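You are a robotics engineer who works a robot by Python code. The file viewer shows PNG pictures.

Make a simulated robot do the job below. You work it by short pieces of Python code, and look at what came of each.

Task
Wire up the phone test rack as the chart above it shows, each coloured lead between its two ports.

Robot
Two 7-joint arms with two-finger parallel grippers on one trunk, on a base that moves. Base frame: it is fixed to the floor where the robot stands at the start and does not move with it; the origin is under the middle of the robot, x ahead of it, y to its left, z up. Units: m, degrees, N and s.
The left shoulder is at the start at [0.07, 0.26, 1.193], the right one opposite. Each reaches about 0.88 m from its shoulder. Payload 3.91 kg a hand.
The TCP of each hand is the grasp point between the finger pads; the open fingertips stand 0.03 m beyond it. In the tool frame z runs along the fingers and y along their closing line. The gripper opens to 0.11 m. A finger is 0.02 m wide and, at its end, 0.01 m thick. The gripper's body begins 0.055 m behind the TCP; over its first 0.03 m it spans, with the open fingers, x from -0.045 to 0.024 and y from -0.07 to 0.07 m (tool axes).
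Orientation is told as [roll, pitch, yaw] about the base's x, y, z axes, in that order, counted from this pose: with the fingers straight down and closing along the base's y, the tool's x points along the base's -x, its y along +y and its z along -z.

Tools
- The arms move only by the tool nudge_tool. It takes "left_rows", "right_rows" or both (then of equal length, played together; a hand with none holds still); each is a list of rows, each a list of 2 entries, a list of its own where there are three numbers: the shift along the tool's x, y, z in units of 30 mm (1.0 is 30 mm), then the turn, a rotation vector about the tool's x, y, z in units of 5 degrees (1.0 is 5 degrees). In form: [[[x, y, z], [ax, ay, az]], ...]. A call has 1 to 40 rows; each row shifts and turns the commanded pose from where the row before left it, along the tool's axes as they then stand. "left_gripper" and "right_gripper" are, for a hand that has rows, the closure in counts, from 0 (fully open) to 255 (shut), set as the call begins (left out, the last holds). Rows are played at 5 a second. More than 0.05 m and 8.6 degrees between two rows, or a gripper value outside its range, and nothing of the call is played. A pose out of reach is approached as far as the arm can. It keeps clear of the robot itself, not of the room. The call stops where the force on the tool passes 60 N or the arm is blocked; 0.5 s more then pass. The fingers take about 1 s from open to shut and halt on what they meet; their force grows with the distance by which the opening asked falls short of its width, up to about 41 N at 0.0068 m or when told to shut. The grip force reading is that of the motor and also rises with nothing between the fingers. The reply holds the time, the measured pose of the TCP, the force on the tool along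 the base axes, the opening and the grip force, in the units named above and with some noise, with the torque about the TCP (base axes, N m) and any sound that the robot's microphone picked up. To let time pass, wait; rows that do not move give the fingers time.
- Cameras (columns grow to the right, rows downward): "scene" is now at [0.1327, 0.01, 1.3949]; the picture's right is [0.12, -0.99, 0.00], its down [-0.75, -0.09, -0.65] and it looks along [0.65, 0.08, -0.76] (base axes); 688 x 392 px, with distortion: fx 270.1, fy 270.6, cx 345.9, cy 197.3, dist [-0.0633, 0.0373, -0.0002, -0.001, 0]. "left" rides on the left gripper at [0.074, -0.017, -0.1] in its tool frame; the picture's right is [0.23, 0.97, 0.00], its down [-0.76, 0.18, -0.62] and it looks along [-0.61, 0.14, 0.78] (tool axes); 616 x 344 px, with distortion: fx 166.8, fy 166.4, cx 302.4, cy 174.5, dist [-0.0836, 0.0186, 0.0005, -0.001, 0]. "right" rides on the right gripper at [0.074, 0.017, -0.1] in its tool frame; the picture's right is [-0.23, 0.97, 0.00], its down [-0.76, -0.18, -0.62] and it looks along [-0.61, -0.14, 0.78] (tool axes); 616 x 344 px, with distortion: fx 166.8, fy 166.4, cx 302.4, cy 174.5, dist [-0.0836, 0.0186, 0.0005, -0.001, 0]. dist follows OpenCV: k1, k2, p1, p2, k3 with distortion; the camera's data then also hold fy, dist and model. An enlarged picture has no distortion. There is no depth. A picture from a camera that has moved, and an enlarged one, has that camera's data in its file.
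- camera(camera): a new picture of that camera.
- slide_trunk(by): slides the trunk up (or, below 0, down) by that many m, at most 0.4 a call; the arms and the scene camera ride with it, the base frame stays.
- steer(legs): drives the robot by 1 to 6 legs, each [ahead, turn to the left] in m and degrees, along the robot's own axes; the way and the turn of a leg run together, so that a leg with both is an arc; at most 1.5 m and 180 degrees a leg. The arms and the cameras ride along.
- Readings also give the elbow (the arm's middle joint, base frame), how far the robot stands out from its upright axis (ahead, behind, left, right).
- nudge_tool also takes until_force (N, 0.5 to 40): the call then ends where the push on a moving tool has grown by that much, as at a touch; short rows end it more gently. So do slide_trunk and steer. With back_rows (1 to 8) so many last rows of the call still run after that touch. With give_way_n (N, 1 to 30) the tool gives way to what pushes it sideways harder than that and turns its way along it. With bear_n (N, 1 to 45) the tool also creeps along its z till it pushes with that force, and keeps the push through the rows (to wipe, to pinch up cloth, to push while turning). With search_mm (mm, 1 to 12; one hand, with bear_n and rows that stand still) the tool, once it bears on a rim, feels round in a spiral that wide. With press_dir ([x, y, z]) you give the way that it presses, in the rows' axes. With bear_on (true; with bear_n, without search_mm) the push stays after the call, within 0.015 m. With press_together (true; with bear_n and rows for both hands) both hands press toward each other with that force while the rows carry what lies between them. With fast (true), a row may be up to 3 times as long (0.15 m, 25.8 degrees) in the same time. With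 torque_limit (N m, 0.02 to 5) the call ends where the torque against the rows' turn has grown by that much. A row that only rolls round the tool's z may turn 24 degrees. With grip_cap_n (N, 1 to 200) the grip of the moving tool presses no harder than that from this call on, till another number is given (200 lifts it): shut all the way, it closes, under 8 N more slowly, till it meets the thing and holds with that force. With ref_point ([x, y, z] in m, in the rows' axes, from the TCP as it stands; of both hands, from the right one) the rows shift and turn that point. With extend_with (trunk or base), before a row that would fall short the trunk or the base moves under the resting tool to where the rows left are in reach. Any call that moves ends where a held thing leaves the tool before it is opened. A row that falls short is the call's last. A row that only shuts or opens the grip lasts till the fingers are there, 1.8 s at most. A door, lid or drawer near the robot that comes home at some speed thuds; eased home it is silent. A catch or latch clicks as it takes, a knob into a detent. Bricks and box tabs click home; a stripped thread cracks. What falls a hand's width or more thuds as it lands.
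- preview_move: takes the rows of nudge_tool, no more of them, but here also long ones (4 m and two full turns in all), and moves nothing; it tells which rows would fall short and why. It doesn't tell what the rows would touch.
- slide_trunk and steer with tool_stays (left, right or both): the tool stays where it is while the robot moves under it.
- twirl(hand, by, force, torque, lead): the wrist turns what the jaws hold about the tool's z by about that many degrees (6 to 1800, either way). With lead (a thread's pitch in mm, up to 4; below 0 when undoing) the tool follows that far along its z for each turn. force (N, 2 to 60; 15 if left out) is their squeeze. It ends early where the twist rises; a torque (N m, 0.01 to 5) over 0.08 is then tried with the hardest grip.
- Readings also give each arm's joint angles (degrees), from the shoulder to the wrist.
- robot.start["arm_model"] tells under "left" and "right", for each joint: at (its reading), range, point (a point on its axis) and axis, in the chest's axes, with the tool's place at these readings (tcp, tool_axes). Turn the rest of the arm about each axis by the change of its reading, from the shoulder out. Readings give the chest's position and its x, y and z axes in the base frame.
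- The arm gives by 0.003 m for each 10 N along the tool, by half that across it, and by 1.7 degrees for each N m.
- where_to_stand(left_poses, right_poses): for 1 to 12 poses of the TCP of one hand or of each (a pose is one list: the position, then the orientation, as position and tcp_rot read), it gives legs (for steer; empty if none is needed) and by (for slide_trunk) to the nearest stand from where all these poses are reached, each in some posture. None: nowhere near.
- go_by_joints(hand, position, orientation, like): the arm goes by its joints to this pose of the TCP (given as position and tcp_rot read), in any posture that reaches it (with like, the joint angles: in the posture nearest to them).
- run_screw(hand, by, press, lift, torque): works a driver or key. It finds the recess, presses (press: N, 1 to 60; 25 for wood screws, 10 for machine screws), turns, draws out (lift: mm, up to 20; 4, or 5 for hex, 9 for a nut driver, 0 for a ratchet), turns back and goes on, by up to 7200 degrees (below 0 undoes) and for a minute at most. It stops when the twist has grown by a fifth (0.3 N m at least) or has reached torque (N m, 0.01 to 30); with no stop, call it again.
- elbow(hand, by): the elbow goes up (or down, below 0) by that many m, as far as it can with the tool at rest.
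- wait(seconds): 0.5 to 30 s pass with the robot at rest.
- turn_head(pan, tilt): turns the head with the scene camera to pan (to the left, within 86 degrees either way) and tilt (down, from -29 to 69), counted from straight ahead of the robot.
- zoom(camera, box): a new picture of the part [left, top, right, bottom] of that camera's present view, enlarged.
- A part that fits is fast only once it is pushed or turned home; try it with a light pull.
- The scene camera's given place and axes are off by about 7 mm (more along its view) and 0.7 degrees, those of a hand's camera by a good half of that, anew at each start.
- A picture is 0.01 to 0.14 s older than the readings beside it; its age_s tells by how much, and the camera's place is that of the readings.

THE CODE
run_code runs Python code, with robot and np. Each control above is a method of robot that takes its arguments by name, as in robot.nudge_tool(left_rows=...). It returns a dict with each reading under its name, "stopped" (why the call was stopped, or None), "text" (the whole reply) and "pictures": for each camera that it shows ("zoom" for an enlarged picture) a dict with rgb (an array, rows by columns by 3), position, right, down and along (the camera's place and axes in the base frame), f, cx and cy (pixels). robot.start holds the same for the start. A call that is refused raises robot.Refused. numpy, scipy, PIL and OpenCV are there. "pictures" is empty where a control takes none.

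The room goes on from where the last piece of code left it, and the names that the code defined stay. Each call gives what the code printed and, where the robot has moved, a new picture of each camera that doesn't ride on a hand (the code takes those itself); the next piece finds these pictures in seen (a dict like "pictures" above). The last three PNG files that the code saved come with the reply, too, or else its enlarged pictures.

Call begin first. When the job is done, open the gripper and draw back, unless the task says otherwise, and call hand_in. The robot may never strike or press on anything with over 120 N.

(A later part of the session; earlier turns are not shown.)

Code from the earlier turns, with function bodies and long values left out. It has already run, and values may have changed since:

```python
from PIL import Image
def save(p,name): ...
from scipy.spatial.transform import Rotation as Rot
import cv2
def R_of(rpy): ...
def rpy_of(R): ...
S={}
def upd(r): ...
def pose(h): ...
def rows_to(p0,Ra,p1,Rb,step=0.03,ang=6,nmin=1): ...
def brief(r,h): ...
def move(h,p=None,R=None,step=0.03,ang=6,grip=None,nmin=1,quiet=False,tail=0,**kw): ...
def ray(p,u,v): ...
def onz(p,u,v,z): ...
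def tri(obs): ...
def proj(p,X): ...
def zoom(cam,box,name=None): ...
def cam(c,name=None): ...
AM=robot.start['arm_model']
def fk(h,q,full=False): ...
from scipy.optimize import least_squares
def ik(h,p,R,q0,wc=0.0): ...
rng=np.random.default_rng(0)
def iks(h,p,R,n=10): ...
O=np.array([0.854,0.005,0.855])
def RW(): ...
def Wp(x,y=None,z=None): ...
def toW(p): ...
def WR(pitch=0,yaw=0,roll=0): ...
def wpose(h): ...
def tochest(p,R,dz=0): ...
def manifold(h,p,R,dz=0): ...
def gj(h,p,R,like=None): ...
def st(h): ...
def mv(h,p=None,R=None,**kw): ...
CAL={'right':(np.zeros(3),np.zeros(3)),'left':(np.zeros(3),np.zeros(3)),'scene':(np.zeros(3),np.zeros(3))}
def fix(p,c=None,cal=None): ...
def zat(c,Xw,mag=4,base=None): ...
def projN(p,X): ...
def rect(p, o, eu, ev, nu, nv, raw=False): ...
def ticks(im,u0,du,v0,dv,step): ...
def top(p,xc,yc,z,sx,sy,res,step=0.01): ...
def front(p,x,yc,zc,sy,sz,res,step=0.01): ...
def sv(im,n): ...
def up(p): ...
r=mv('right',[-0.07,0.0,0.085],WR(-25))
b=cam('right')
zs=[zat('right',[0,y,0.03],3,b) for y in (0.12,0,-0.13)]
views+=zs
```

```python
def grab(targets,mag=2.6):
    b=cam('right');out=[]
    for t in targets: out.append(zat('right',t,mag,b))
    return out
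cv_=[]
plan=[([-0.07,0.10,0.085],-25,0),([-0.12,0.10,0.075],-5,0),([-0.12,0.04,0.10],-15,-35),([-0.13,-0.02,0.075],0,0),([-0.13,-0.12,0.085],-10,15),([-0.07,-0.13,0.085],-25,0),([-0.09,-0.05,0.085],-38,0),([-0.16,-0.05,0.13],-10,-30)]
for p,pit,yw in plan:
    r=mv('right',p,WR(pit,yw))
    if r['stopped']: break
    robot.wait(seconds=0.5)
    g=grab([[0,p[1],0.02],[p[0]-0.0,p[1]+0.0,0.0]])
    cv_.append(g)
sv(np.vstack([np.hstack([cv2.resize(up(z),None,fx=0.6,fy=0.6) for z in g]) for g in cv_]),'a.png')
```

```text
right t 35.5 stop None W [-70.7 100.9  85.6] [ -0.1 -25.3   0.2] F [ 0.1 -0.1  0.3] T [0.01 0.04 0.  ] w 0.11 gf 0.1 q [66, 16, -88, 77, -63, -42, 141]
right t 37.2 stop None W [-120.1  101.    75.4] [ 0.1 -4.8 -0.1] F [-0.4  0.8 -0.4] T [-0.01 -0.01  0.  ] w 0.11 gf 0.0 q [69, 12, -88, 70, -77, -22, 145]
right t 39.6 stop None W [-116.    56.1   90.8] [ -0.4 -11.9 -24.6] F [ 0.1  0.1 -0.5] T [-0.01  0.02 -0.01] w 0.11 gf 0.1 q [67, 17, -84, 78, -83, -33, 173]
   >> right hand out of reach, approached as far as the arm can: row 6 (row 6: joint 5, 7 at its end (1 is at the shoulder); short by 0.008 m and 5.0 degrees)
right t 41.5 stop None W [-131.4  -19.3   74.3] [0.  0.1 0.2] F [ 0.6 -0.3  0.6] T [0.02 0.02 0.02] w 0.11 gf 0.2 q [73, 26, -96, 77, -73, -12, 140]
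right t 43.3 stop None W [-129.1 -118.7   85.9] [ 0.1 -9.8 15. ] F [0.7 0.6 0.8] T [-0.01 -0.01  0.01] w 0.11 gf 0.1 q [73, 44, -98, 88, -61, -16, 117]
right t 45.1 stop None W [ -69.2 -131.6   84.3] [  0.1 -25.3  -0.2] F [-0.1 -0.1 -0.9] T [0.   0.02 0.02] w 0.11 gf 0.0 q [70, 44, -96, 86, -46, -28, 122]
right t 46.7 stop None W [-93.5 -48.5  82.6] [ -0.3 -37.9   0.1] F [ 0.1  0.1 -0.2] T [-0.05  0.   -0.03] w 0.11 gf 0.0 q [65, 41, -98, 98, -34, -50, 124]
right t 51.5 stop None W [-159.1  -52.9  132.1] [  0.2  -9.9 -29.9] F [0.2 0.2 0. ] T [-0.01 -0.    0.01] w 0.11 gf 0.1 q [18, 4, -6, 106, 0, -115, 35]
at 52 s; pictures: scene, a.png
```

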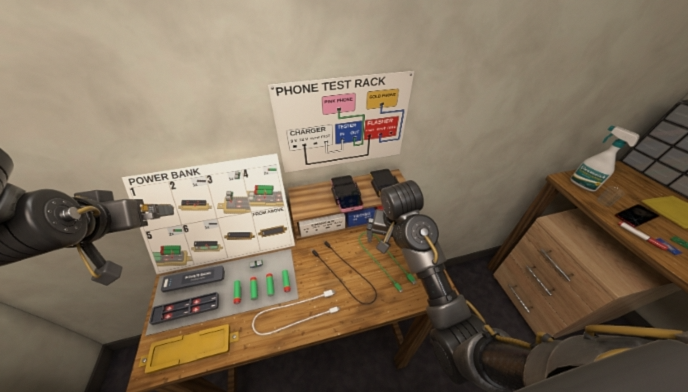

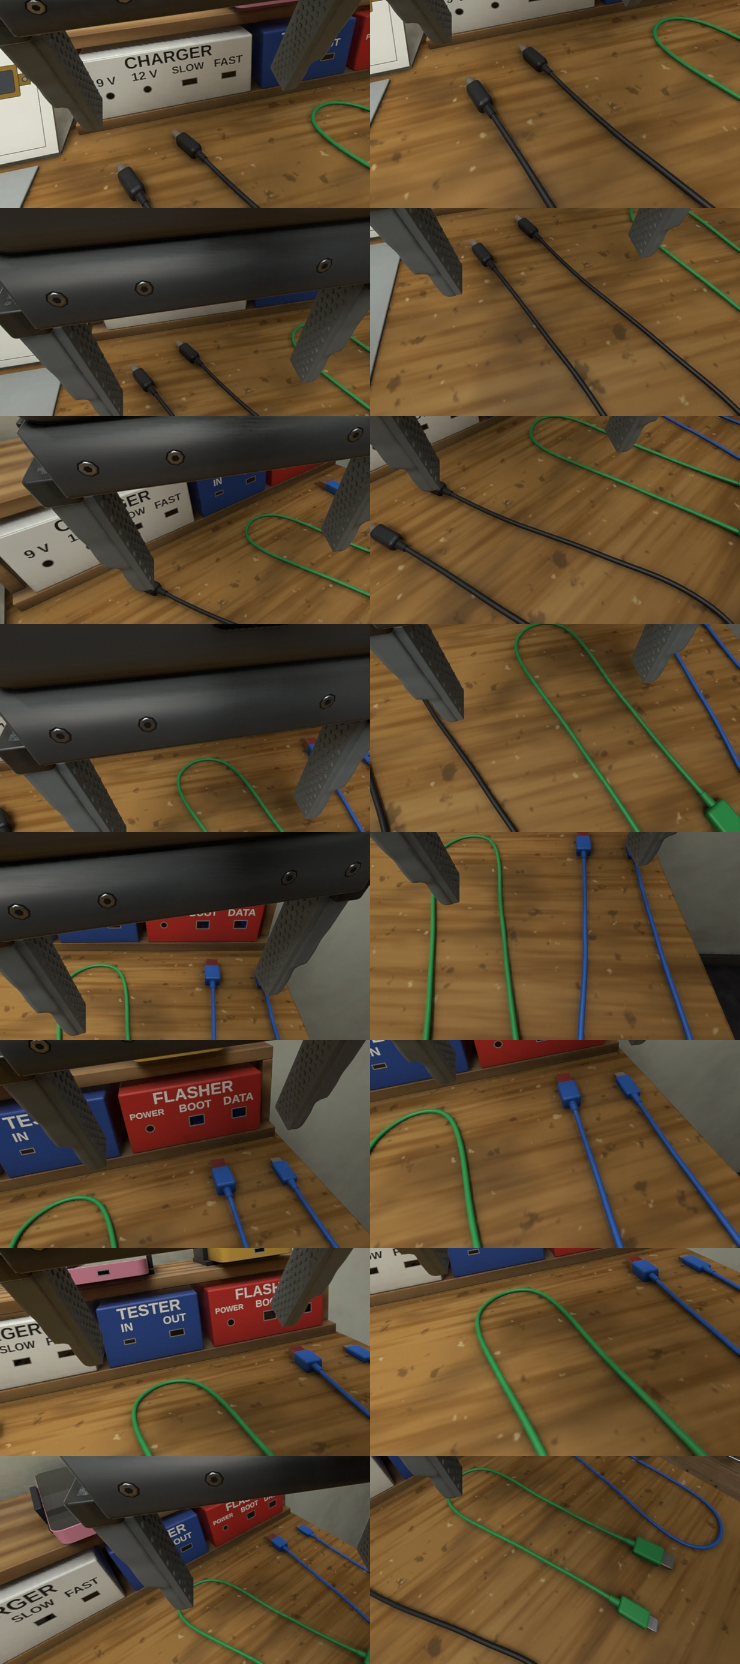

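```python
upd(robot.wait(seconds=0.5));st('right');print(S['right_elbow'])
allv=views+[z for g in cv_ for z in g]
sift=cv2.SIFT_create(contrastThreshold=0.012)
def feats(p,plane):
    res=0.0004
    if plane=='top': o,eu,ev,nu,nv=np.array([0.0,0.25,0]),np.array([0,-res,0]),np.array([-res,0,0]),1200,800
    else: o,eu,ev,nu,nv=np.array([0.0,0.22,0.075]),np.array([0,-res,0]),np.array([0,0,-res]),1100,170
    im=rect(p,o,eu,ev,nu,nv)
    m=rect(dict(p,rgb=np.full_like(p['rgb'],255)),o,eu,ev,nu,nv)[...,0]
    m=cv2.erode((m>250).astype(np.uint8)*255,np.ones((15,15),np.uint8))
    if plane=='top':
        f=cv2.GaussianBlur(im,(0,0),1.5).astype(float)
        wood=((f[...,0]>1.15*f[...,1])&(f[...,1]>1.3*f[...,2])&(f[...,0]>55)).astype(np.uint8)*255
        m&=cv2.erode(wood,np.ones((13,13),np.uint8))
    g=cv2.cvtColor(im,cv2.COLOR_RGB2GRAY)
    k,d=sift.detectAndCompute(g,m)
    if d is None: return np.zeros((0,3)),None,None
    ij=np.array([x.pt for x in k]);Xw=o+ij[:,:1]*eu+ij[:,1:]*ev
    u,v=projN(fix(p),Xw@RW().T+O)
    return Xw,np.c_[u,v],d
def matches(vs,tol=0.012):
    M=[]
    for plane in('top','front'):
        F=[feats(p,plane) for p in vs]
        for i in range(len(vs)):
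            for j in range(i+1,len(vs)):
                if F[i][2] is None or F[j][2] is None or len(F[j][2])<3: continue
                if np.linalg.norm(vs[i]['position']-vs[j]['position'])<0.005: continue
                D=np.linalg.norm(F[i][2][:,None]-F[j][2][None],axis=2)
                G=np.linalg.norm(F[i][0][:,None]-F[j][0][None],axis=2)
                D[G>tol]=1e4
                mm=[]
                for a in range(len(D)):
                    o=np.argsort(D[a])[:2]
                    if D[a,o[0]]<220 and D[a,o[0]]<0.7*D[a,o[1]]: mm.append((a,o[0]))
                if len(mm)<5: continue
                dd=np.array([F[i][0][a]-F[j][0][b] for a,b in mm]);med=np.median(dd,0)
                for (a,b),d in zip(mm,dd):
                    if np.linalg.norm(d-med)<0.003: M.append((plane,i,j,*F[i][1][a],*F[j][1][b]))
    return M
M=matches(allv);print(len(M),sum(m[0]=='top' for m in M))
def rays(q,uv):
    d=((uv[:,:1]-q['cx'])/q['f'])*q['right']+((uv[:,1:]-q['cy'])/q['f'])*q['down']+q['along']
    return toW(q['position']),d@RW()
def resid(x,vs,M,pri=True):
    qs=[fix(p,cal=(x[:3]/1000,np.radians(x[3:6]))) for p in vs]
    out=[]
    from itertools import groupby
    for (pl,i,j),g in groupby(M,key=lambda m:m[:3]):
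        g=np.array([m[3:] for m in g])
        if pl=='top': n=np.array([-x[9]/1000,-x[10]/1000,1.]);c=x[6]/1000
        else: n=np.array([1,np.tan(np.radians(x[8])),0]);c=x[7]/1000
        P=[]
        for k,uv in((i,g[:,:2]),(j,g[:,2:])):
            o,d=rays(qs[k],uv);P.append(o+d*((c-o@n)/(d@n))[:,None])
        e=(P[0]-P[1])*1000
        out.append((e[:,:2] if pl=='top' else e[:,1:]).ravel())
    if pri: out.append(np.r_[x[:3]/4,x[3:6]/0.5,x[9:11]/1.0])
    return np.concatenate(out)
sol=least_squares(resid,np.zeros(11),args=(allv,M),loss='soft_l1',f_scale=0.4)
print(sol.x,np.median(np.abs(sol.fun)),np.median(np.abs(resid(np.zeros(11),allv,M))))
```

```text
right t 52.5 stop None W [-159.   -52.1  132.5] [  0.1 -10.  -29.8] F [-0.   0.6 -0.4] T [ 0.    0.02 -0.04] w 0.11 gf 0.1 q [18, 4, -6, 106, 0, -115, 35]
[0.3927, 0.0934, 1.028]
7707 5538
[ 1.8884 -3.093  -4.2566 -0.0655 -0.4011 -0.5679 -6.0379  5.5395 -0.5173
 -5.4695 -5.7398] 0.6125710726681832 1.7685974121092602
at 53 s; pictures: scene
```

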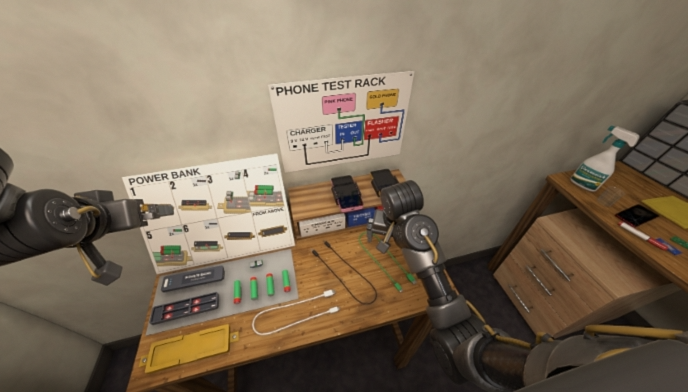

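```python
for p in allv: print((toW(p['position'])*1000).round(1),(RW().T@p['along']),p['f'],p['cx'],p['cy'])
from itertools import groupby
k=0
for key,g in groupby(M,key=lambda m:m[:3]):
    n=len(list(g));e=sol.fun[k:k+2*n].reshape(-1,2);k+=2*n
    if n>70: print(key,n,np.median(e,0).round(2),np.median(np.abs(e-np.median(e,0)),0).round(2))
```

```text
[-180.    17.3  145. ] [ 0.8818 -0.1465 -0.4483] 449.2 -1.5 285.9
[-180.    17.3  145. ] [ 0.8818 -0.1465 -0.4483] 477.3 284.5 230.0
[-180.    17.3  145. ] [ 0.8818 -0.1465 -0.4483] 459.3 559.0 173.7
[-177.5  118.7  144.4] [ 0.8824 -0.1383 -0.4497] 406.7 295.6 239.6
[-177.5  118.7  144.4] [ 0.8824 -0.1383 -0.4497] 392.4 335.7 378.4
[-200.9  118.4  170.8] [ 0.6694 -0.141  -0.7295] 404.0 262.6 99.2
[-200.9  118.4  170.8] [ 0.6694 -0.141  -0.7295] 401.8 314.7 308.1
[-194.5  112.1  174.4] [ 0.6261 -0.4478 -0.6382] 404.0 210.8 164.2
[-194.5  112.1  174.4] [ 0.6261 -0.4478 -0.6382] 400.2 352.9 329.6
[-203.9   -2.   176.2] [ 0.6069 -0.1401 -0.7823] 403.6 257.1 66.0
[-203.9   -2.   176.2] [ 0.6069 -0.1401 -0.7823] 404.9 310.7 293.4
[-219.8 -125.4  171.6] [ 0.7425  0.0531 -0.6678] 408.0 323.2 117.8
[-219.8 -125.4  171.6] [ 0.7425  0.0531 -0.6678] 399.9 320.1 333.7
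[-178.5 -114.1  144.9] [ 0.8822 -0.1418 -0.4491] 408.4 288.6 241.3
[-178.5 -114.1  144.9] [ 0.8822 -0.1418 -0.4491] 395.3 327.8 381.0
[-211.7  -31.5  117.5] [ 0.9594 -0.1434 -0.243 ] 405.1 295.5 259.4
[-211.7  -31.5  117.5] [ 0.9594 -0.1434 -0.243 ] 390.1 343.3 406.2
[-227.4    6.1  218.5] [ 0.5667 -0.4864 -0.665 ] 395.3 148.5 197.5
[-227.4    6.1  218.5] [ 0.5667 -0.4864 -0.665 ] 394.5 317.2 383.1
('top', 4, 8) 75 [ 1.81 -0.88] [0.12 0.22]
('top', 6, 8) 120 [ 0.88 -0.81] [0.28 0.3 ]
('top', 8, 10) 93 [-0.77  0.78] [0.06 0.25]
('top', 8, 18) 108 [-1.37  1.14] [0.08 0.14]
('top', 10, 12) 91 [ 0.25 -1.01] [0.2  0.36]
('top', 10, 17) 73 [-0.56  0.04] [0.12 0.24]
('top', 10, 18) 102 [-0.61  0.27] [0.13 0.19]
('top', 11, 14) 77 [-1.1   0.97] [0.07 0.21]
('top', 11, 16) 75 [-0.49  0.16] [0.12 0.25]
('top', 12, 14) 85 [-1.26  1.04] [0.13 0.22]
('top', 12, 17) 84 [-0.98  1.17] [0.16 0.12]
('top', 12, 18) 74 [-0.74  0.99] [0.13 0.08]
('top', 14, 17) 72 [0.16 0.2 ] [0.07 0.18]
('top', 15, 17) 80 [-0.47  0.75] [0.12 0.3 ]
('top', 16, 17) 102 [-0.49  0.87] [0.2  0.24]
('top', 16, 18) 74 [-0.24  0.49] [0.16 0.22]
('front', 0, 3) 94 [0.4  0.22] [0.23 0.09]
('front', 1, 15) 127 [-0.8   0.73] [0.09 0.08]
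('front', 1, 17) 95 [-0.13  0.02] [0.18 0.22]
('front', 2, 13) 119 [-0.25 -0.45] [0.1  0.23]
('front', 2, 15) 134 [-0.83  0.69] [0.11 0.11]
('front', 3, 7) 83 [-0.58  0.63] [0.18 0.1 ]
('front', 3, 17) 122 [0.05 0.2 ] [0.15 0.08]
('front', 7, 17) 77 [ 0.57 -0.43] [0.08 0.07]
('front', 13, 15) 132 [-0.76  0.92] [0.16 0.06]
('front', 15, 17) 153 [ 0.58 -0.72] [0.08 0.1 ]
at 53 s; pictures: none, as the robot has not moved
```

```python
def groups(vs):
    g=[];ps=[]
    for p in vs:
        for k,q in enumerate(ps):
            if np.linalg.norm(q-p['position'])<0.002: g.append(k);break
        else: ps.append(p['position']);g.append(len(ps)-1)
    return g,len(ps)
def adj(q,d):
    q=dict(q);Rr=Rot.from_rotvec(np.radians(d[3:])).as_matrix()
    q['position']=q['position']+d[:3]/1000
    for k in('right','down','along'): q[k]=Rr@q[k]
    return q
def prep(M,cap=25):
    out=[]
    for key,g in groupby(M,key=lambda m:m[:3]):
        g=np.array([m[3:] for m in g])
        if len(g)>cap: g=g[rng.choice(len(g),cap,replace=False)]
        out.append((key,g))
    return out
def resid2(x,vs,G,gi):
    qs=[adj(fix(p,cal=(x[:3]/1000,np.radians(x[3:6]))),x[11+6*gi[k]:17+6*gi[k]]) for k,p in enumerate(vs)]
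    out=[]
    for (pl,i,j),g in G:
        if pl=='top': n=np.array([-x[9]/1000,-x[10]/1000,1.]);c=x[6]/1000
        else: n=np.array([1,np.tan(np.radians(x[8])),0]);c=x[7]/1000
        P=[]
        for k,uv in((i,g[:,:2]),(j,g[:,2:])):
            o,d=rays(qs[k],uv);P.append(o+d*((c-o@n)/(d@n))[:,None])
        e=(P[0]-P[1])*1000
        e=(e[:,:2] if pl=='top' else e[:,1:]).ravel()/0.3
        out.append(np.sign(e)*np.sqrt(2*(np.sqrt(1+e*e)-1)))
    out.append(np.r_[x[:3]/4,x[3:6]/0.5,x[9:11]/0.5,(x[11:].reshape(-1,6)/[.5,.5,.5,.15,.15,.15]).ravel()])
    return np.concatenate(out)
gi,ng=groups(allv);G=prep(M)
sol=least_squares(resid2,np.r_[sol.x[:9],0,0,np.zeros(6*ng)],args=(allv,G,gi))
print(sol.x[:11],np.median(np.abs(sol.fun))*0.3);print(sol.x[11:].reshape(-1,6).round(2))
print(np.sqrt(np.diag(np.linalg.inv(sol.jac.T@sol.jac)))[:11])
```

```text
[ 3.1244  1.6531 -4.1683 -0.0733 -0.2695 -0.486   2.1948  3.458  -0.1142
 -0.1561  0.0494] 0.08946909073580703
[[ 0.11  0.27  0.1  -0.08  0.08  0.03]
 [-1.91 -1.48  0.52 -0.05 -0.06 -0.03]
 [-0.71 -2.45 -0.77 -0.06  0.06 -0.01]
 [ 0.21 -1.77  0.05  0.03  0.11 -0.01]
 [ 0.1   0.17  0.38  0.07  0.15  0.02]
 [ 0.49  0.54  0.42  0.03 -0.08  0.09]
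 [ 0.28  2.44 -0.75  0.03 -0.17  0.05]
 [ 0.81  0.27  0.66  0.09 -0.16 -0.06]
 [ 0.61  2.01 -0.61  0.05  0.06 -0.02]]
[0.7754 0.7862 0.6977 0.0584 0.0981 0.0802 0.9249 0.595  0.1074 0.4724
 0.4769]
at 53 s; pictures: none, as the robot has not moved
```

```python
def resid2(x,vs,G,gi):
    qs=[adj(fix(p,cal=(x[:3]/1000,np.radians(x[3:6]))),x[11+6*gi[k]:17+6*gi[k]]) for k,p in enumerate(vs)]
    out=[]
    for (pl,i,j),g in G:
        if pl=='top': n=np.array([-x[9]/1000,-x[10]/1000,1.]);c=x[6]/1000
        else: n=np.array([1,np.tan(np.radians(x[8])),0]);c=x[7]/1000
        for a,ua,b,ub in((i,g[:,:2],j,g[:,2:]),(j,g[:,2:],i,g[:,:2])):
            o,d=rays(qs[a],ua);P=o+d*((c-o@n)/(d@n))[:,None]
            u,v=projN(qs[b],P@RW().T+O)
            e=np.r_[u-ub[:,0],v-ub[:,1]]/1.2
            out.append(np.sign(e)*np.sqrt(2*(np.sqrt(1+e*e)-1)))
    out.append(np.r_[x[:3]/4,x[3:6]/0.5,x[9:11]/0.5,(x[11:].reshape(-1,6)/[.5,.5,.5,.15,.15,.15]).ravel()])
    return np.concatenate(out)
sol=least_squares(resid2,np.r_[sol.x[:9],0,0,np.zeros(6*ng)],args=(allv,G,gi))
print(sol.x[:11],np.median(np.abs(sol.fun))*1.2);print(sol.x[11:].reshape(-1,6).round(2))
print(np.sqrt(np.diag(np.linalg.inv(sol.jac.T@sol.jac)))[:11])
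```

```text
[ 2.2302 -0.283  -5.5621 -0.0964 -0.2672 -0.4816 -1.7731  5.2359 -0.1143
 -0.2701  0.0411] 0.16900242635396492
[[ 0.58  0.41  0.16 -0.07  0.1   0.03]
 [-0.84  0.41  0.57 -0.04 -0.05 -0.01]
 [ 0.07 -0.48 -1.22 -0.08  0.02  0.02]
 [ 0.67 -0.86  0.07  0.03  0.07  0.01]
 [ 0.17  0.08 -0.12  0.05  0.13  0.02]
 [-0.44 -0.91  0.39  0.   -0.06  0.06]
 [-0.04  0.28 -0.59  0.04 -0.12  0.02]
 [ 0.08 -0.1   0.6   0.08 -0.16 -0.07]
 [-0.26  1.16  0.14  0.05  0.04 -0.02]]
[0.7875 0.7931 0.7093 0.0605 0.0985 0.0808 0.938  0.6106 0.1102 0.4817
 0.4809]
at 53 s; pictures: none, as the robot has not moved
```

```python
x=sol.x;CAL['right']=(x[:3]/1000,np.radians(x[3:6]))
ref=[adj(fix(p),x[11+6*gi[k]:17+6*gi[k]]) for k,p in enumerate(allv)]
O=Wp(x[7]/1000,0,x[6]/1000);YAW=-20+x[8];print(O,YAW)
CAL['done']=(np.zeros(3),np.zeros(3))
for q in ref: q['cam']='done'
sv(np.vstack([front(ref[3],0,0.10,0.04,0.2,0.07,0.0002),front(ref[15],0,-0.01,0.06,0.2,0.11,0.0002),front(ref[13],0,-0.12,0.04,0.2,0.07,0.0002)]),'a.png')
```

```text
[0.8589 0.0032 0.8532] -20.114261041132327
at 53 s; pictures: a.png
```

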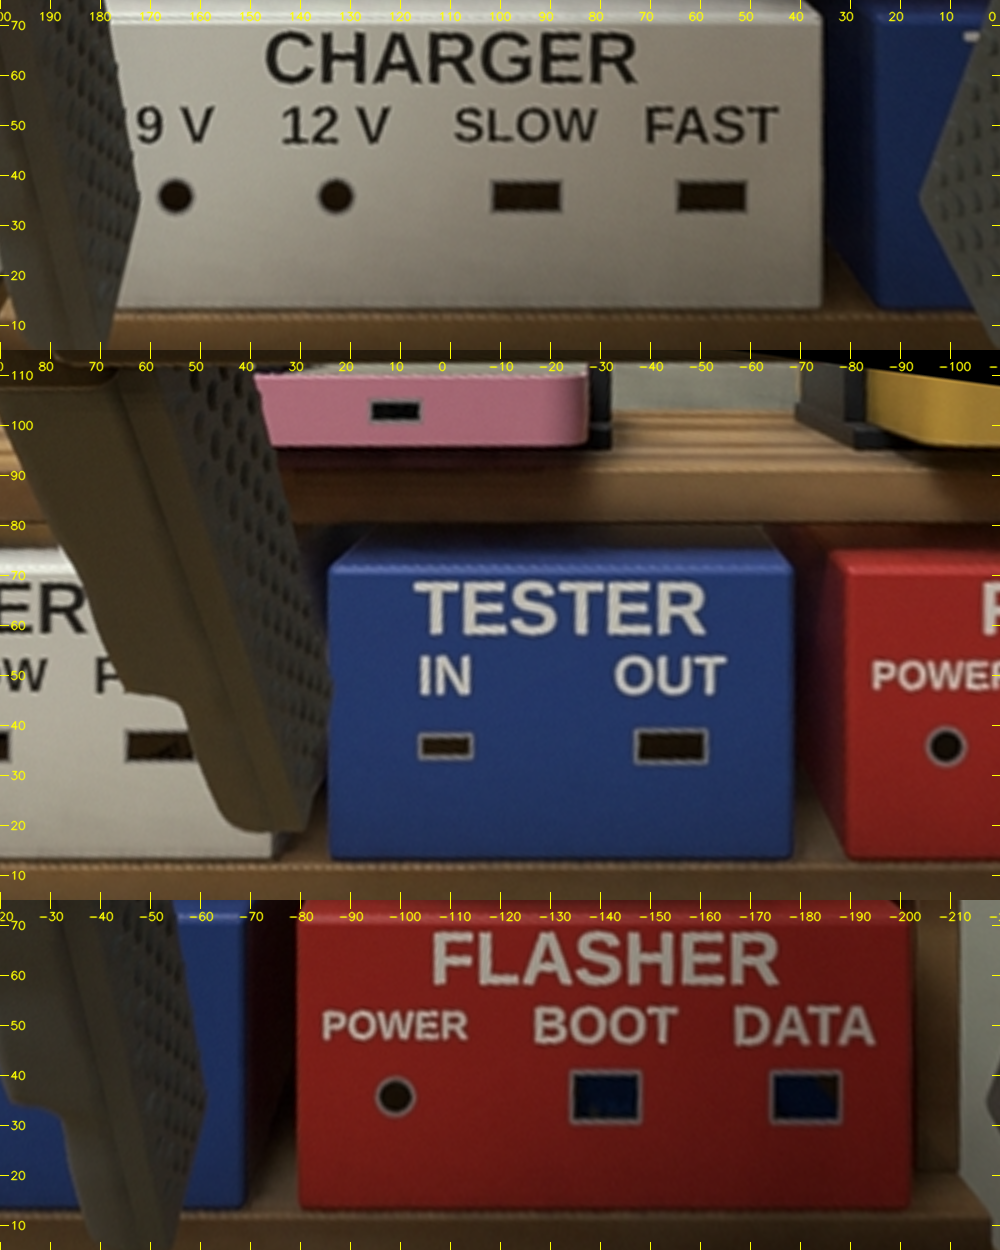

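```python
PORT={'12V':[0,.1328,.0358],'FAST':[0,.0576,.0358],'IN':[0,.0009,.0358],'OUT':[0,-.0442,.0358],'POWER':[0,-.0991,.0358],'BOOT':[0,-.1411,.0358]}
def settle(h,t=0.5):
    upd(robot.wait(seconds=t))
r=mv('right',[-0.08,-0.13,0.07],WR(-38),tail=2)
print(S['right_elbow'])
b=cam('right')
z1=zat('right',PORT['BOOT'],6,b);z2=zat('right',[-0.045,-0.155,0.0],6,b);z3=zat('right',[-0.01,-0.125,0.103],6,b)
sv(np.vstack([up(z1),up(z2),up(z3)]),'a.png')
zb_=z2;zg1=z3
sv(np.hstack([top(ref[14],-0.07,-0.15,0.005,0.12,0.12,0.0002),top(ref[4],-0.07,0.12,0.005,0.12,0.12,0.0002)]),'b.png')
```

```text
right t 54.7 stop None W [ -79.2 -129.9   71.3] [ -0.2 -38.1   0.1] F [ 0.4 -0.2 -0.5] T [ 0.02 -0.    0.  ] w 0.11 gf 0.0 q [14, 1, 17, 92, -19, -68, 3]
[0.372, 0.1089, 1.0193]
at 55 s; pictures: scene, a.png, b.png
```

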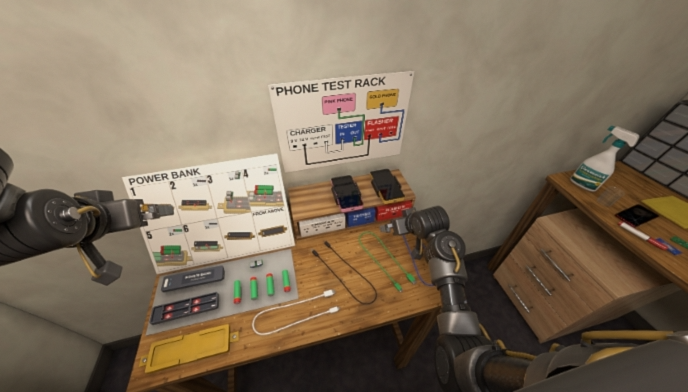

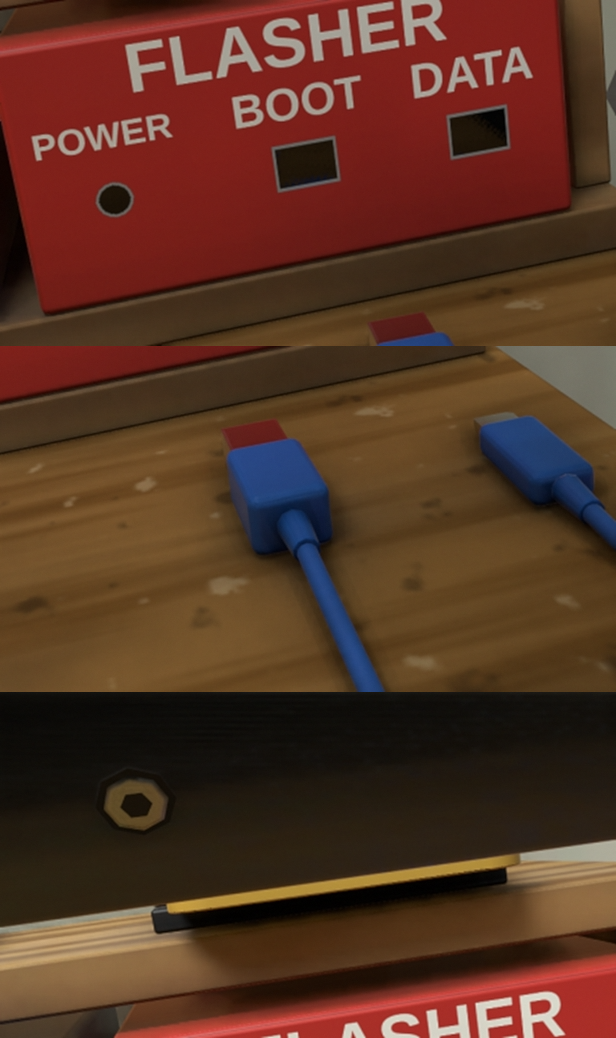

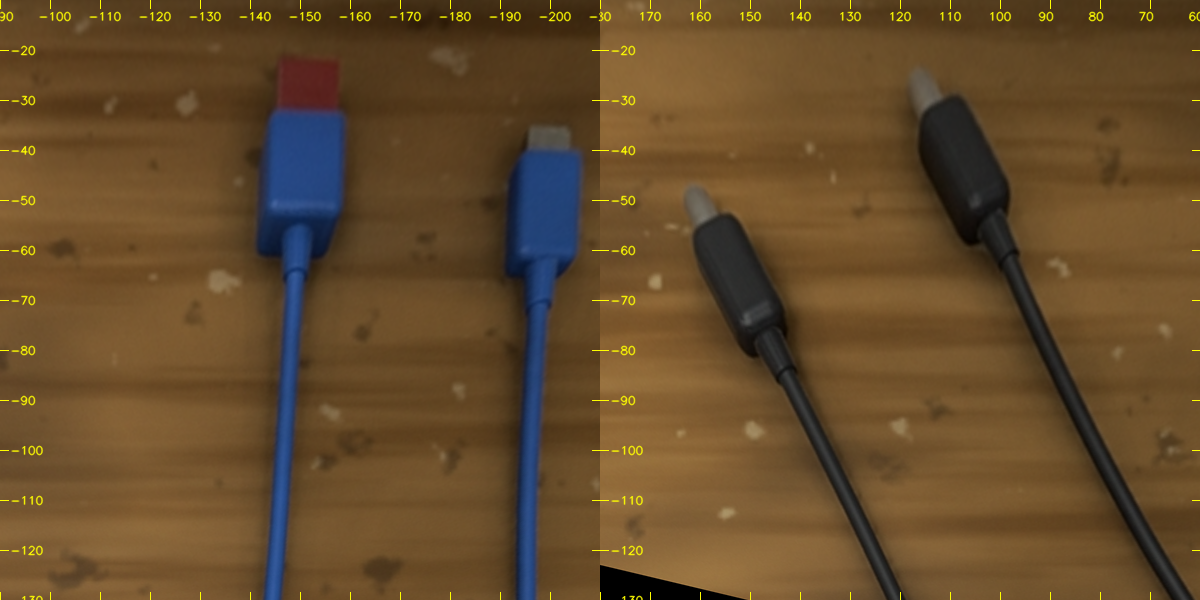

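```python
ph=[]
for p,pit,yw,t in [([-0.07,-0.17,0.14],-35,10,[-0.01,-0.125,0.103]),([-0.06,-0.09,0.16],-22,-5,[-0.01,-0.125,0.103]),([-0.07,-0.03,0.14],-35,10,[-0.01,0.01,0.103]),([-0.06,0.04,0.16],-22,-5,[-0.01,0.01,0.103])]:
    r=mv('right',p,WR(pit,yw),tail=3)
    ph.append(zat('right',t,3.2))
sv(np.vstack([np.hstack([up(ph[0]),up(ph[1])]),np.hstack([up(ph[2]),up(ph[3])])]),'a.png')
```

```text
right t 56.0 stop None W [ -70.6 -167.7  137.9] [ -0.1 -34.7  10.1] F [ 0.3 -0.5  0.3] T [-0.    0.01  0.  ] w 0.11 gf 0.0 q [30, -7, 46, 92, -47, -87, -7]
right t 57.5 stop None W [-59.5 -92.5 161.8] [  0.3 -22.3  -5.3] F [ 0.  -0.3 -0.8] T [-0.01 -0.04  0.02] w 0.11 gf 0.1 q [29, -1, 15, 92, -30, -99, 21]
right t 59.1 stop None W [-69.1 -30.9 140.6] [  0.1 -35.   10.1] F [ 0.2  0.4 -0.2] T [ 0.01 -0.02  0.  ] w 0.11 gf 0.0 q [21, -5, 13, 98, -36, -84, 14]
right t 60.5 stop None W [-60.1  39.1 159.2] [ -0.4 -21.8  -5.1] F [-0.1 -0.3  0.5] T [ 0.   -0.01 -0.01] w 0.11 gf 0.1 q [30, -2, -9, 90, -22, -100, 36]
at 61 s; pictures: scene, a.png
```

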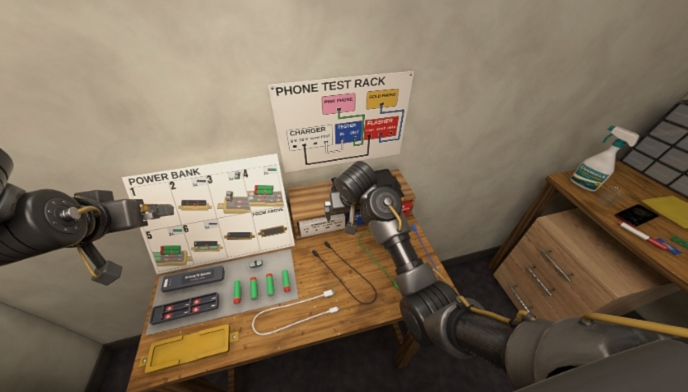

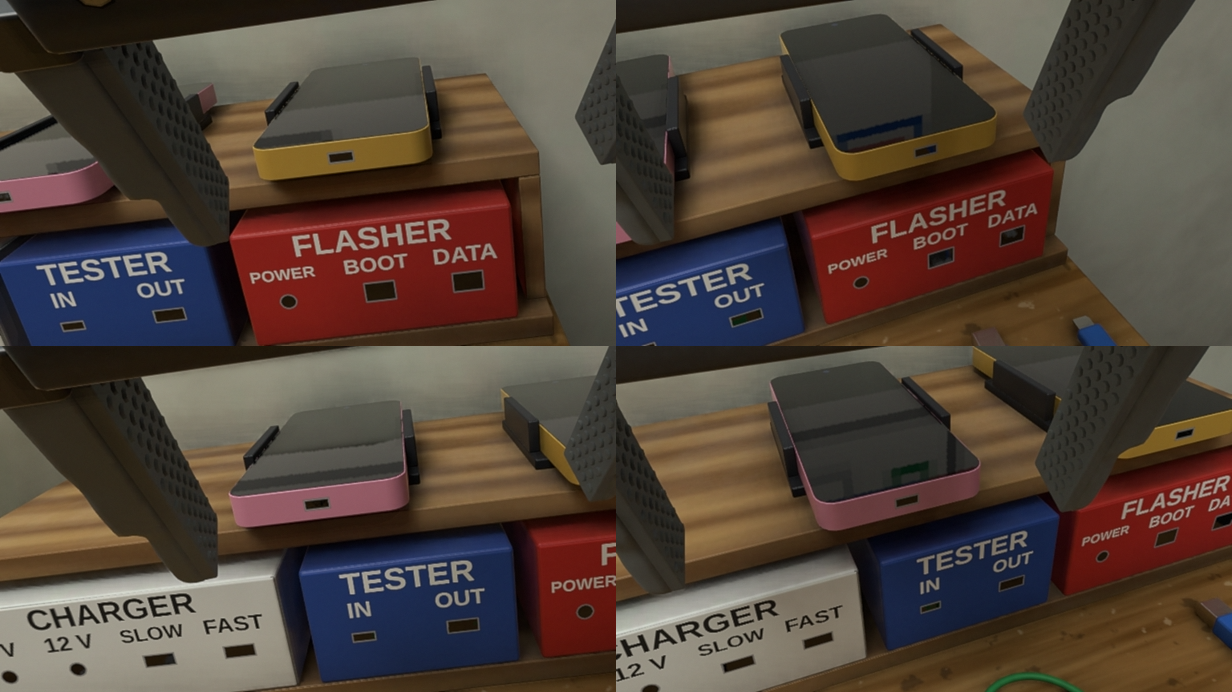

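```python
DB={}
for pl in('top','front'):
    X=[];D=[]
    for q in ref:
        a,_,d=feats(q,pl)
        if d is not None: X.append(a);D.append(d)
    DB[pl]=(np.vstack(X),np.vstack(D))
def reg(p,tol=0.005,verbose=True,planes=('top','front'),sp=0.6,sr=0.15):
    Xs=[];U=[]
    for pl in planes:
        a,uv,d=feats(p,pl)
        if d is None: continue
        X,D=DB[pl]
        for k in range(len(a)):
            near=np.where(np.linalg.norm(X-a[k],axis=1)<tol)[0]
            if len(near)==0: continue
            dd=np.linalg.norm(D[near]-d[k],axis=1);good=near[dd<170]
            if len(good)<2: continue
            m=np.median(X[good],0)
            if np.median(np.linalg.norm(X[good]-m,axis=1))>0.0004: continue
            Xs.append(m);U.append(uv[k])
    q0=fix(p)
    if len(Xs)<6:
        if verbose: print('reg: few',len(Xs))
        q0['cam']='done';q0['d']=np.zeros(6);return q0
    Xs=np.array(Xs)@RW().T+O;U=np.array(U)
    def f(d):
        u,v=projN(adj(q0,d),Xs);e=np.r_[u-U[:,0],v-U[:,1]]/1.0
        return np.r_[np.sign(e)*np.sqrt(np.log1p(e*e)),d/np.array([sp]*3+[sr]*3)]
    u,v=projN(q0,Xs)
    s=least_squares(f,np.zeros(6))
    q=adj(q0,s.x);q['cam']='done';q['d']=s.x
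    if verbose: print('reg n',len(Xs),'d',(RW().T@s.x[:3]).round(2),(RW().T@s.x[3:]).round(2),'res',np.median(np.abs(s.fun)).round(2))
    return q
phr=[reg(p) for p in ph]
def U(p,u,v): return (p,p['rgb'].shape[1]-1-u,p['rgb'].shape[0]-1-v)
def triW(obs):
    x,e=tri(obs);print((toW(x)*1000).round(1),e);return toW(x)
g=triW([U(phr[0],341,157),U(phr[1],926-616,149)])
pk=triW([U(phr[2],316,503-346),U(phr[3],907-616,500-346)])
sv(np.vstack([np.hstack([front(q,t[0],t[1],t[2],0.08,0.03,0.00013,0.005) for q in qs]) for qs,t in((phr[:2],g),(phr[2:],pk))]),'a.png')
```

```text
reg n 256 d [ 0.26 -0.01  0.23] [ 0.01 -0.16 -0.12] res 0.11
reg n 217 d [ 0.03 -0.43  0.28] [ 0.03 -0.08 -0.1 ] res 0.09
reg n 297 d [-0.49 -0.28  0.55] [ 0.06 -0.09 -0.01] res 0.1
reg n 354 d [ 0.14 -0.2  -0.24] [ 0.1  -0.06 -0.08] res 0.1
[   0.  -134.3  102.7] [0.0003, 0.0003]
[ -0.8  10.9 103.4] [0.0001, 0.0001]
at 61 s; pictures: a.png
```

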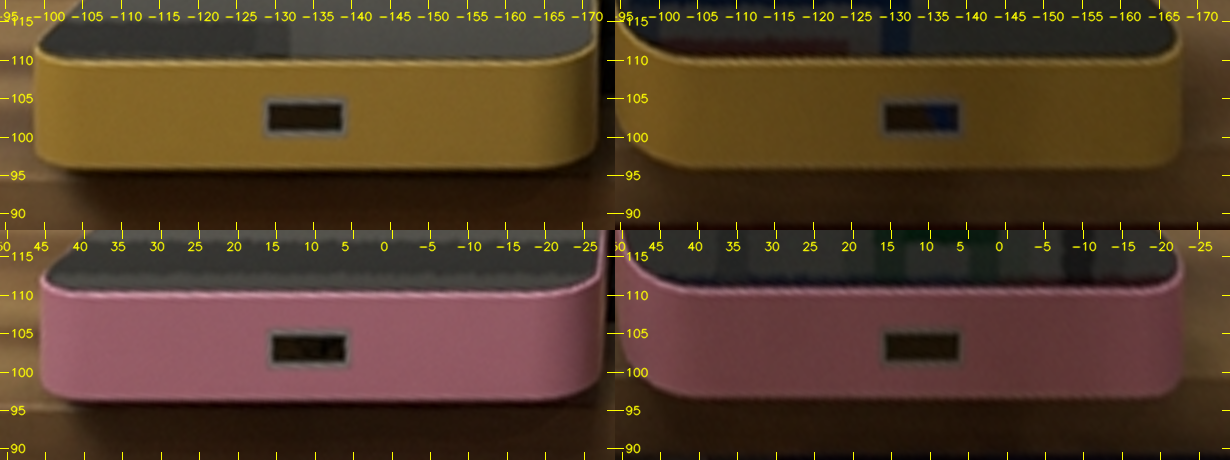

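```python
PORT['GOLD']=[0,-.1341,.1028];PORT['PINK']=[0,.0109,.1030]
ts=[];Rs=[]
for p in ph+[zb_]+views[:1]:
    pt,Rt=p['tcp'];Rc=np.array([p['right'],p['down'],p['along']]).T
    ts.append(Rt.T@(p['position']-pt));Rs.append(Rt.T@Rc)
print(np.array(ts)*1000)
Rm=Rot.from_matrix(Rs).mean().as_matrix();tm=np.mean(ts,0);print(Rm)
def toolcam(p):
    q=dict(p);q['position']=tm.copy();q['right'],q['down'],q['along']=Rm.T
    return fix(q,'right')
def tool_of(q):
    # tool pose (base) from a corrected camera pose
    c=toolcam(dict(q));Rc=np.array([q['right'],q['down'],q['along']]).T;Rct=np.array([c['right'],c['down'],c['along']]).T
    Rt=Rc@Rct.T;return q['position']-Rt@c['position'],Rt
def rectT(p,o,eu,ev,nu,nv):
    q=toolcam(p);I,J=np.meshgrid(np.arange(nu),np.arange(nv))
    X=np.array(o)+I[...,None]*np.array(eu)+J[...,None]*np.array(ev)
    u,v=projN(q,X)
    return cv2.remap(np.ascontiguousarray(p['rgb']),u.astype(np.float32),v.astype(np.float32),cv2.INTER_CUBIC)
def gam(im,g=0.6): return (255*(im/255.)**g).astype(np.uint8)
b=cam('right')
def ztool(X,mag=6):
    u,v=proj(toolcam(dict(b)),np.array(X));hw,hh=616/mag/2,344/mag/2
    z=zoom('right',[u-hw,v-hh,u+hw,v+hh]);z['cam']='right';z['tcp']=pose('right');return z
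ims=[]
for y in(-.055,.055):
    z=ztool([0,y,0.018],4)
    ims.append(ticks(gam(rectT(z,[-.025,y,-0.005],[.0001,0,0],[0,0,.0001],500,450)),-.025,.0001,-.005,.0001,.005))
sv(np.hstack(ims),'a.png')
```

```text
[[  74.0381   16.2376  -98.8535]
 [  72.7177   17.9622  -99.9854]
 [  72.63     18.7438  -99.1662]
 [  72.9044   17.6826 -101.5538]
 [  72.8446   17.5318 -100.0036]
 [  74.0826   17.2538  -99.9657]]
[[-0.2275 -0.7612 -0.6073]
 [ 0.9738 -0.1779 -0.1418]
 [-0.0001 -0.6237  0.7817]]
at 61 s; pictures: a.png
```

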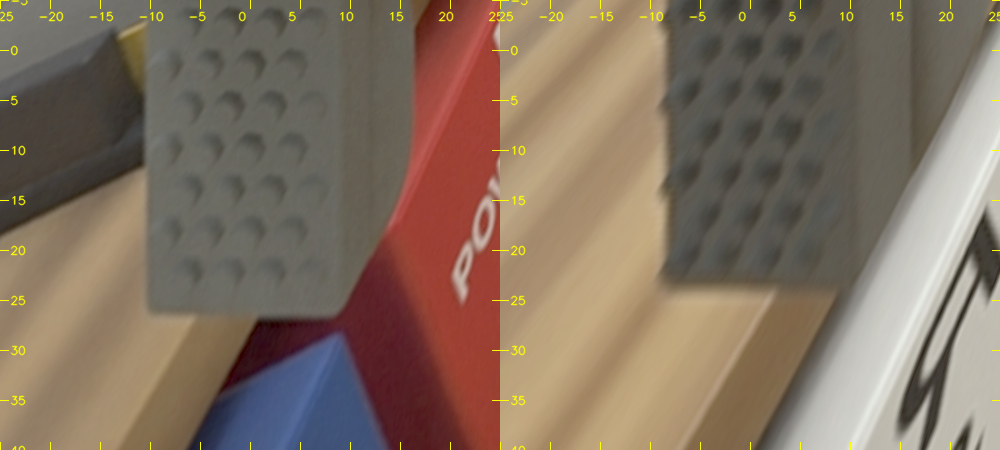

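```python
tm=np.array([0.0737,0.0172,-0.1])
r=mv('right',[-0.10,-0.15,0.085],WR(-22),tail=2)
fz=[]
Z=[[[0,0,0],[0,0,0]]]
for gcount in (0,110,190):
    upd(robot.nudge_tool(right_rows=Z*5,right_gripper=gcount));w=S['right_gripper_width'];print(gcount,w)
    b=cam('right')
    fz.append((w,ztool([0,-w/2,0.02],6),ztool([0,w/2,0.02],6)))
sv(np.vstack([np.hstack([ticks(gam(rectT(z,[-.02,y,0.01],[.0001,0,0],[0,0,.0001],400,250)),-.02,.0001,.01,.0001,.005) for z,y in((a,-w/2),(c,w/2))]) for w,a,c in fz]),'a.png')
sv(np.vstack([np.hstack([gam(up(c)),gam(up(a))]) for w,a,c in fz]),'b.png')
```

```text
right t 62.8 stop None W [ -98.9 -148.7   83.4] [  0.5 -22.2   0. ] F [-0.7  0.2  0. ] T [-0.01 -0.    0.01] w 0.11 gf 0.1 q [21, 0, 25, 91, -30, -90, 6]
0 0.11
110 0.0634
190 0.0282
at 67 s; pictures: scene, a.png, b.png
```

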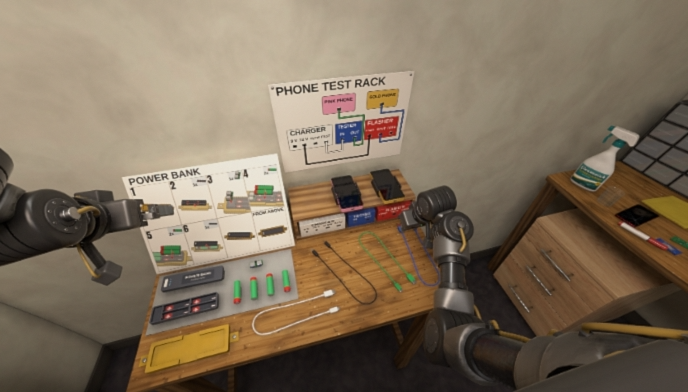

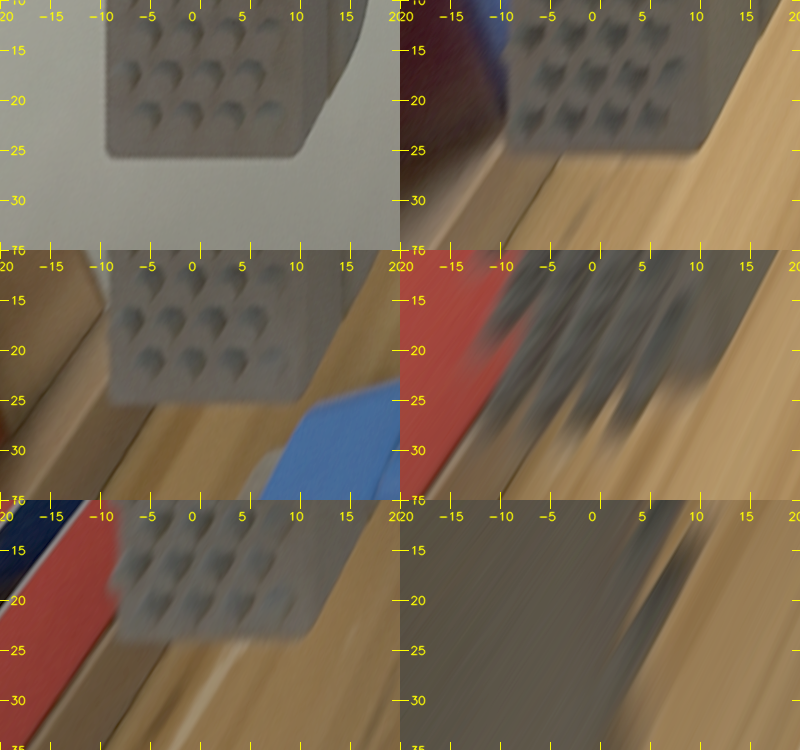

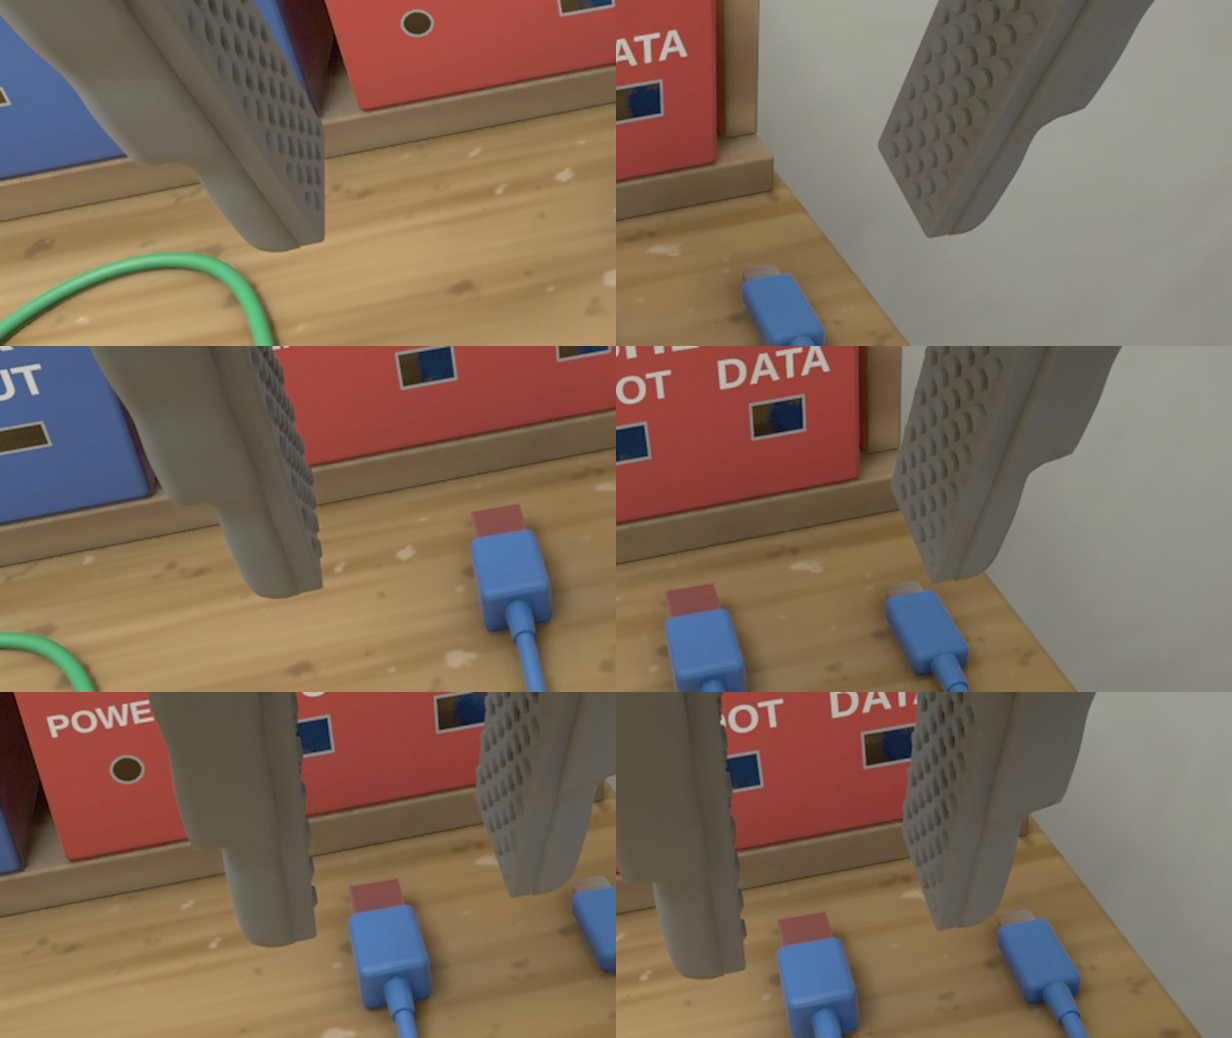

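```python
def look(t,mag=5,r=True):
    b=cam('right')
    z=zat('right',t,mag,b)
    if not r: z=fix(z);z['cam']='done';z['d']=np.zeros(6);return z
    w=zat('right',t,2.6,b);q=reg(w)
    z=adj(fix(z),q['d']);z['cam']='done';z['d']=q['d'];z['wide']=q
    return z
r=mv('right',[-0.03,-0.165,0.17],WR(5),tail=3,grip=0)
v1=look([-0.05,-0.17,0.005],6)
r=mv('right',[-0.07,-0.17,0.07],WR(-18),tail=3)
v2=look([-0.05,-0.17,0.005],6)
v3=adj(fix(zb_),np.zeros(6));v3['cam']='done'
sv(np.vstack([np.hstack([top(v,-0.05,-0.172,zz,0.06,0.08,0.00014,0.005) for v in (v1,v2)]) for zz in (0.011,0.007)]),'a.png')
```

```text
right t 69.8 stop None W [ -29.8 -164.2  169.4] [-0.   5.   0.2] F [-0.3 -1.1  0.2] T [-0.01 -0.   -0.01] w 0.11 gf 0.1 q [56, 9, 26, 41, -60, -111, 38]
reg n 173 d [-0.5   0.89 -0.47] [ 0.13  0.1  -0.12] res 0.11
right t 71.5 stop None W [ -69.9 -168.5   69.2] [ -0.2 -18.1  -0.2] F [0.  0.5 0.8] T [-0.01  0.02  0.02] w 0.11 gf 0.0 q [30, 13, 16, 71, -62, -81, 44]
reg n 154 d [-0.22  0.28 -0.01] [ 0.   -0.02 -0.05] res 0.11
at 71 s; pictures: scene, a.png
```

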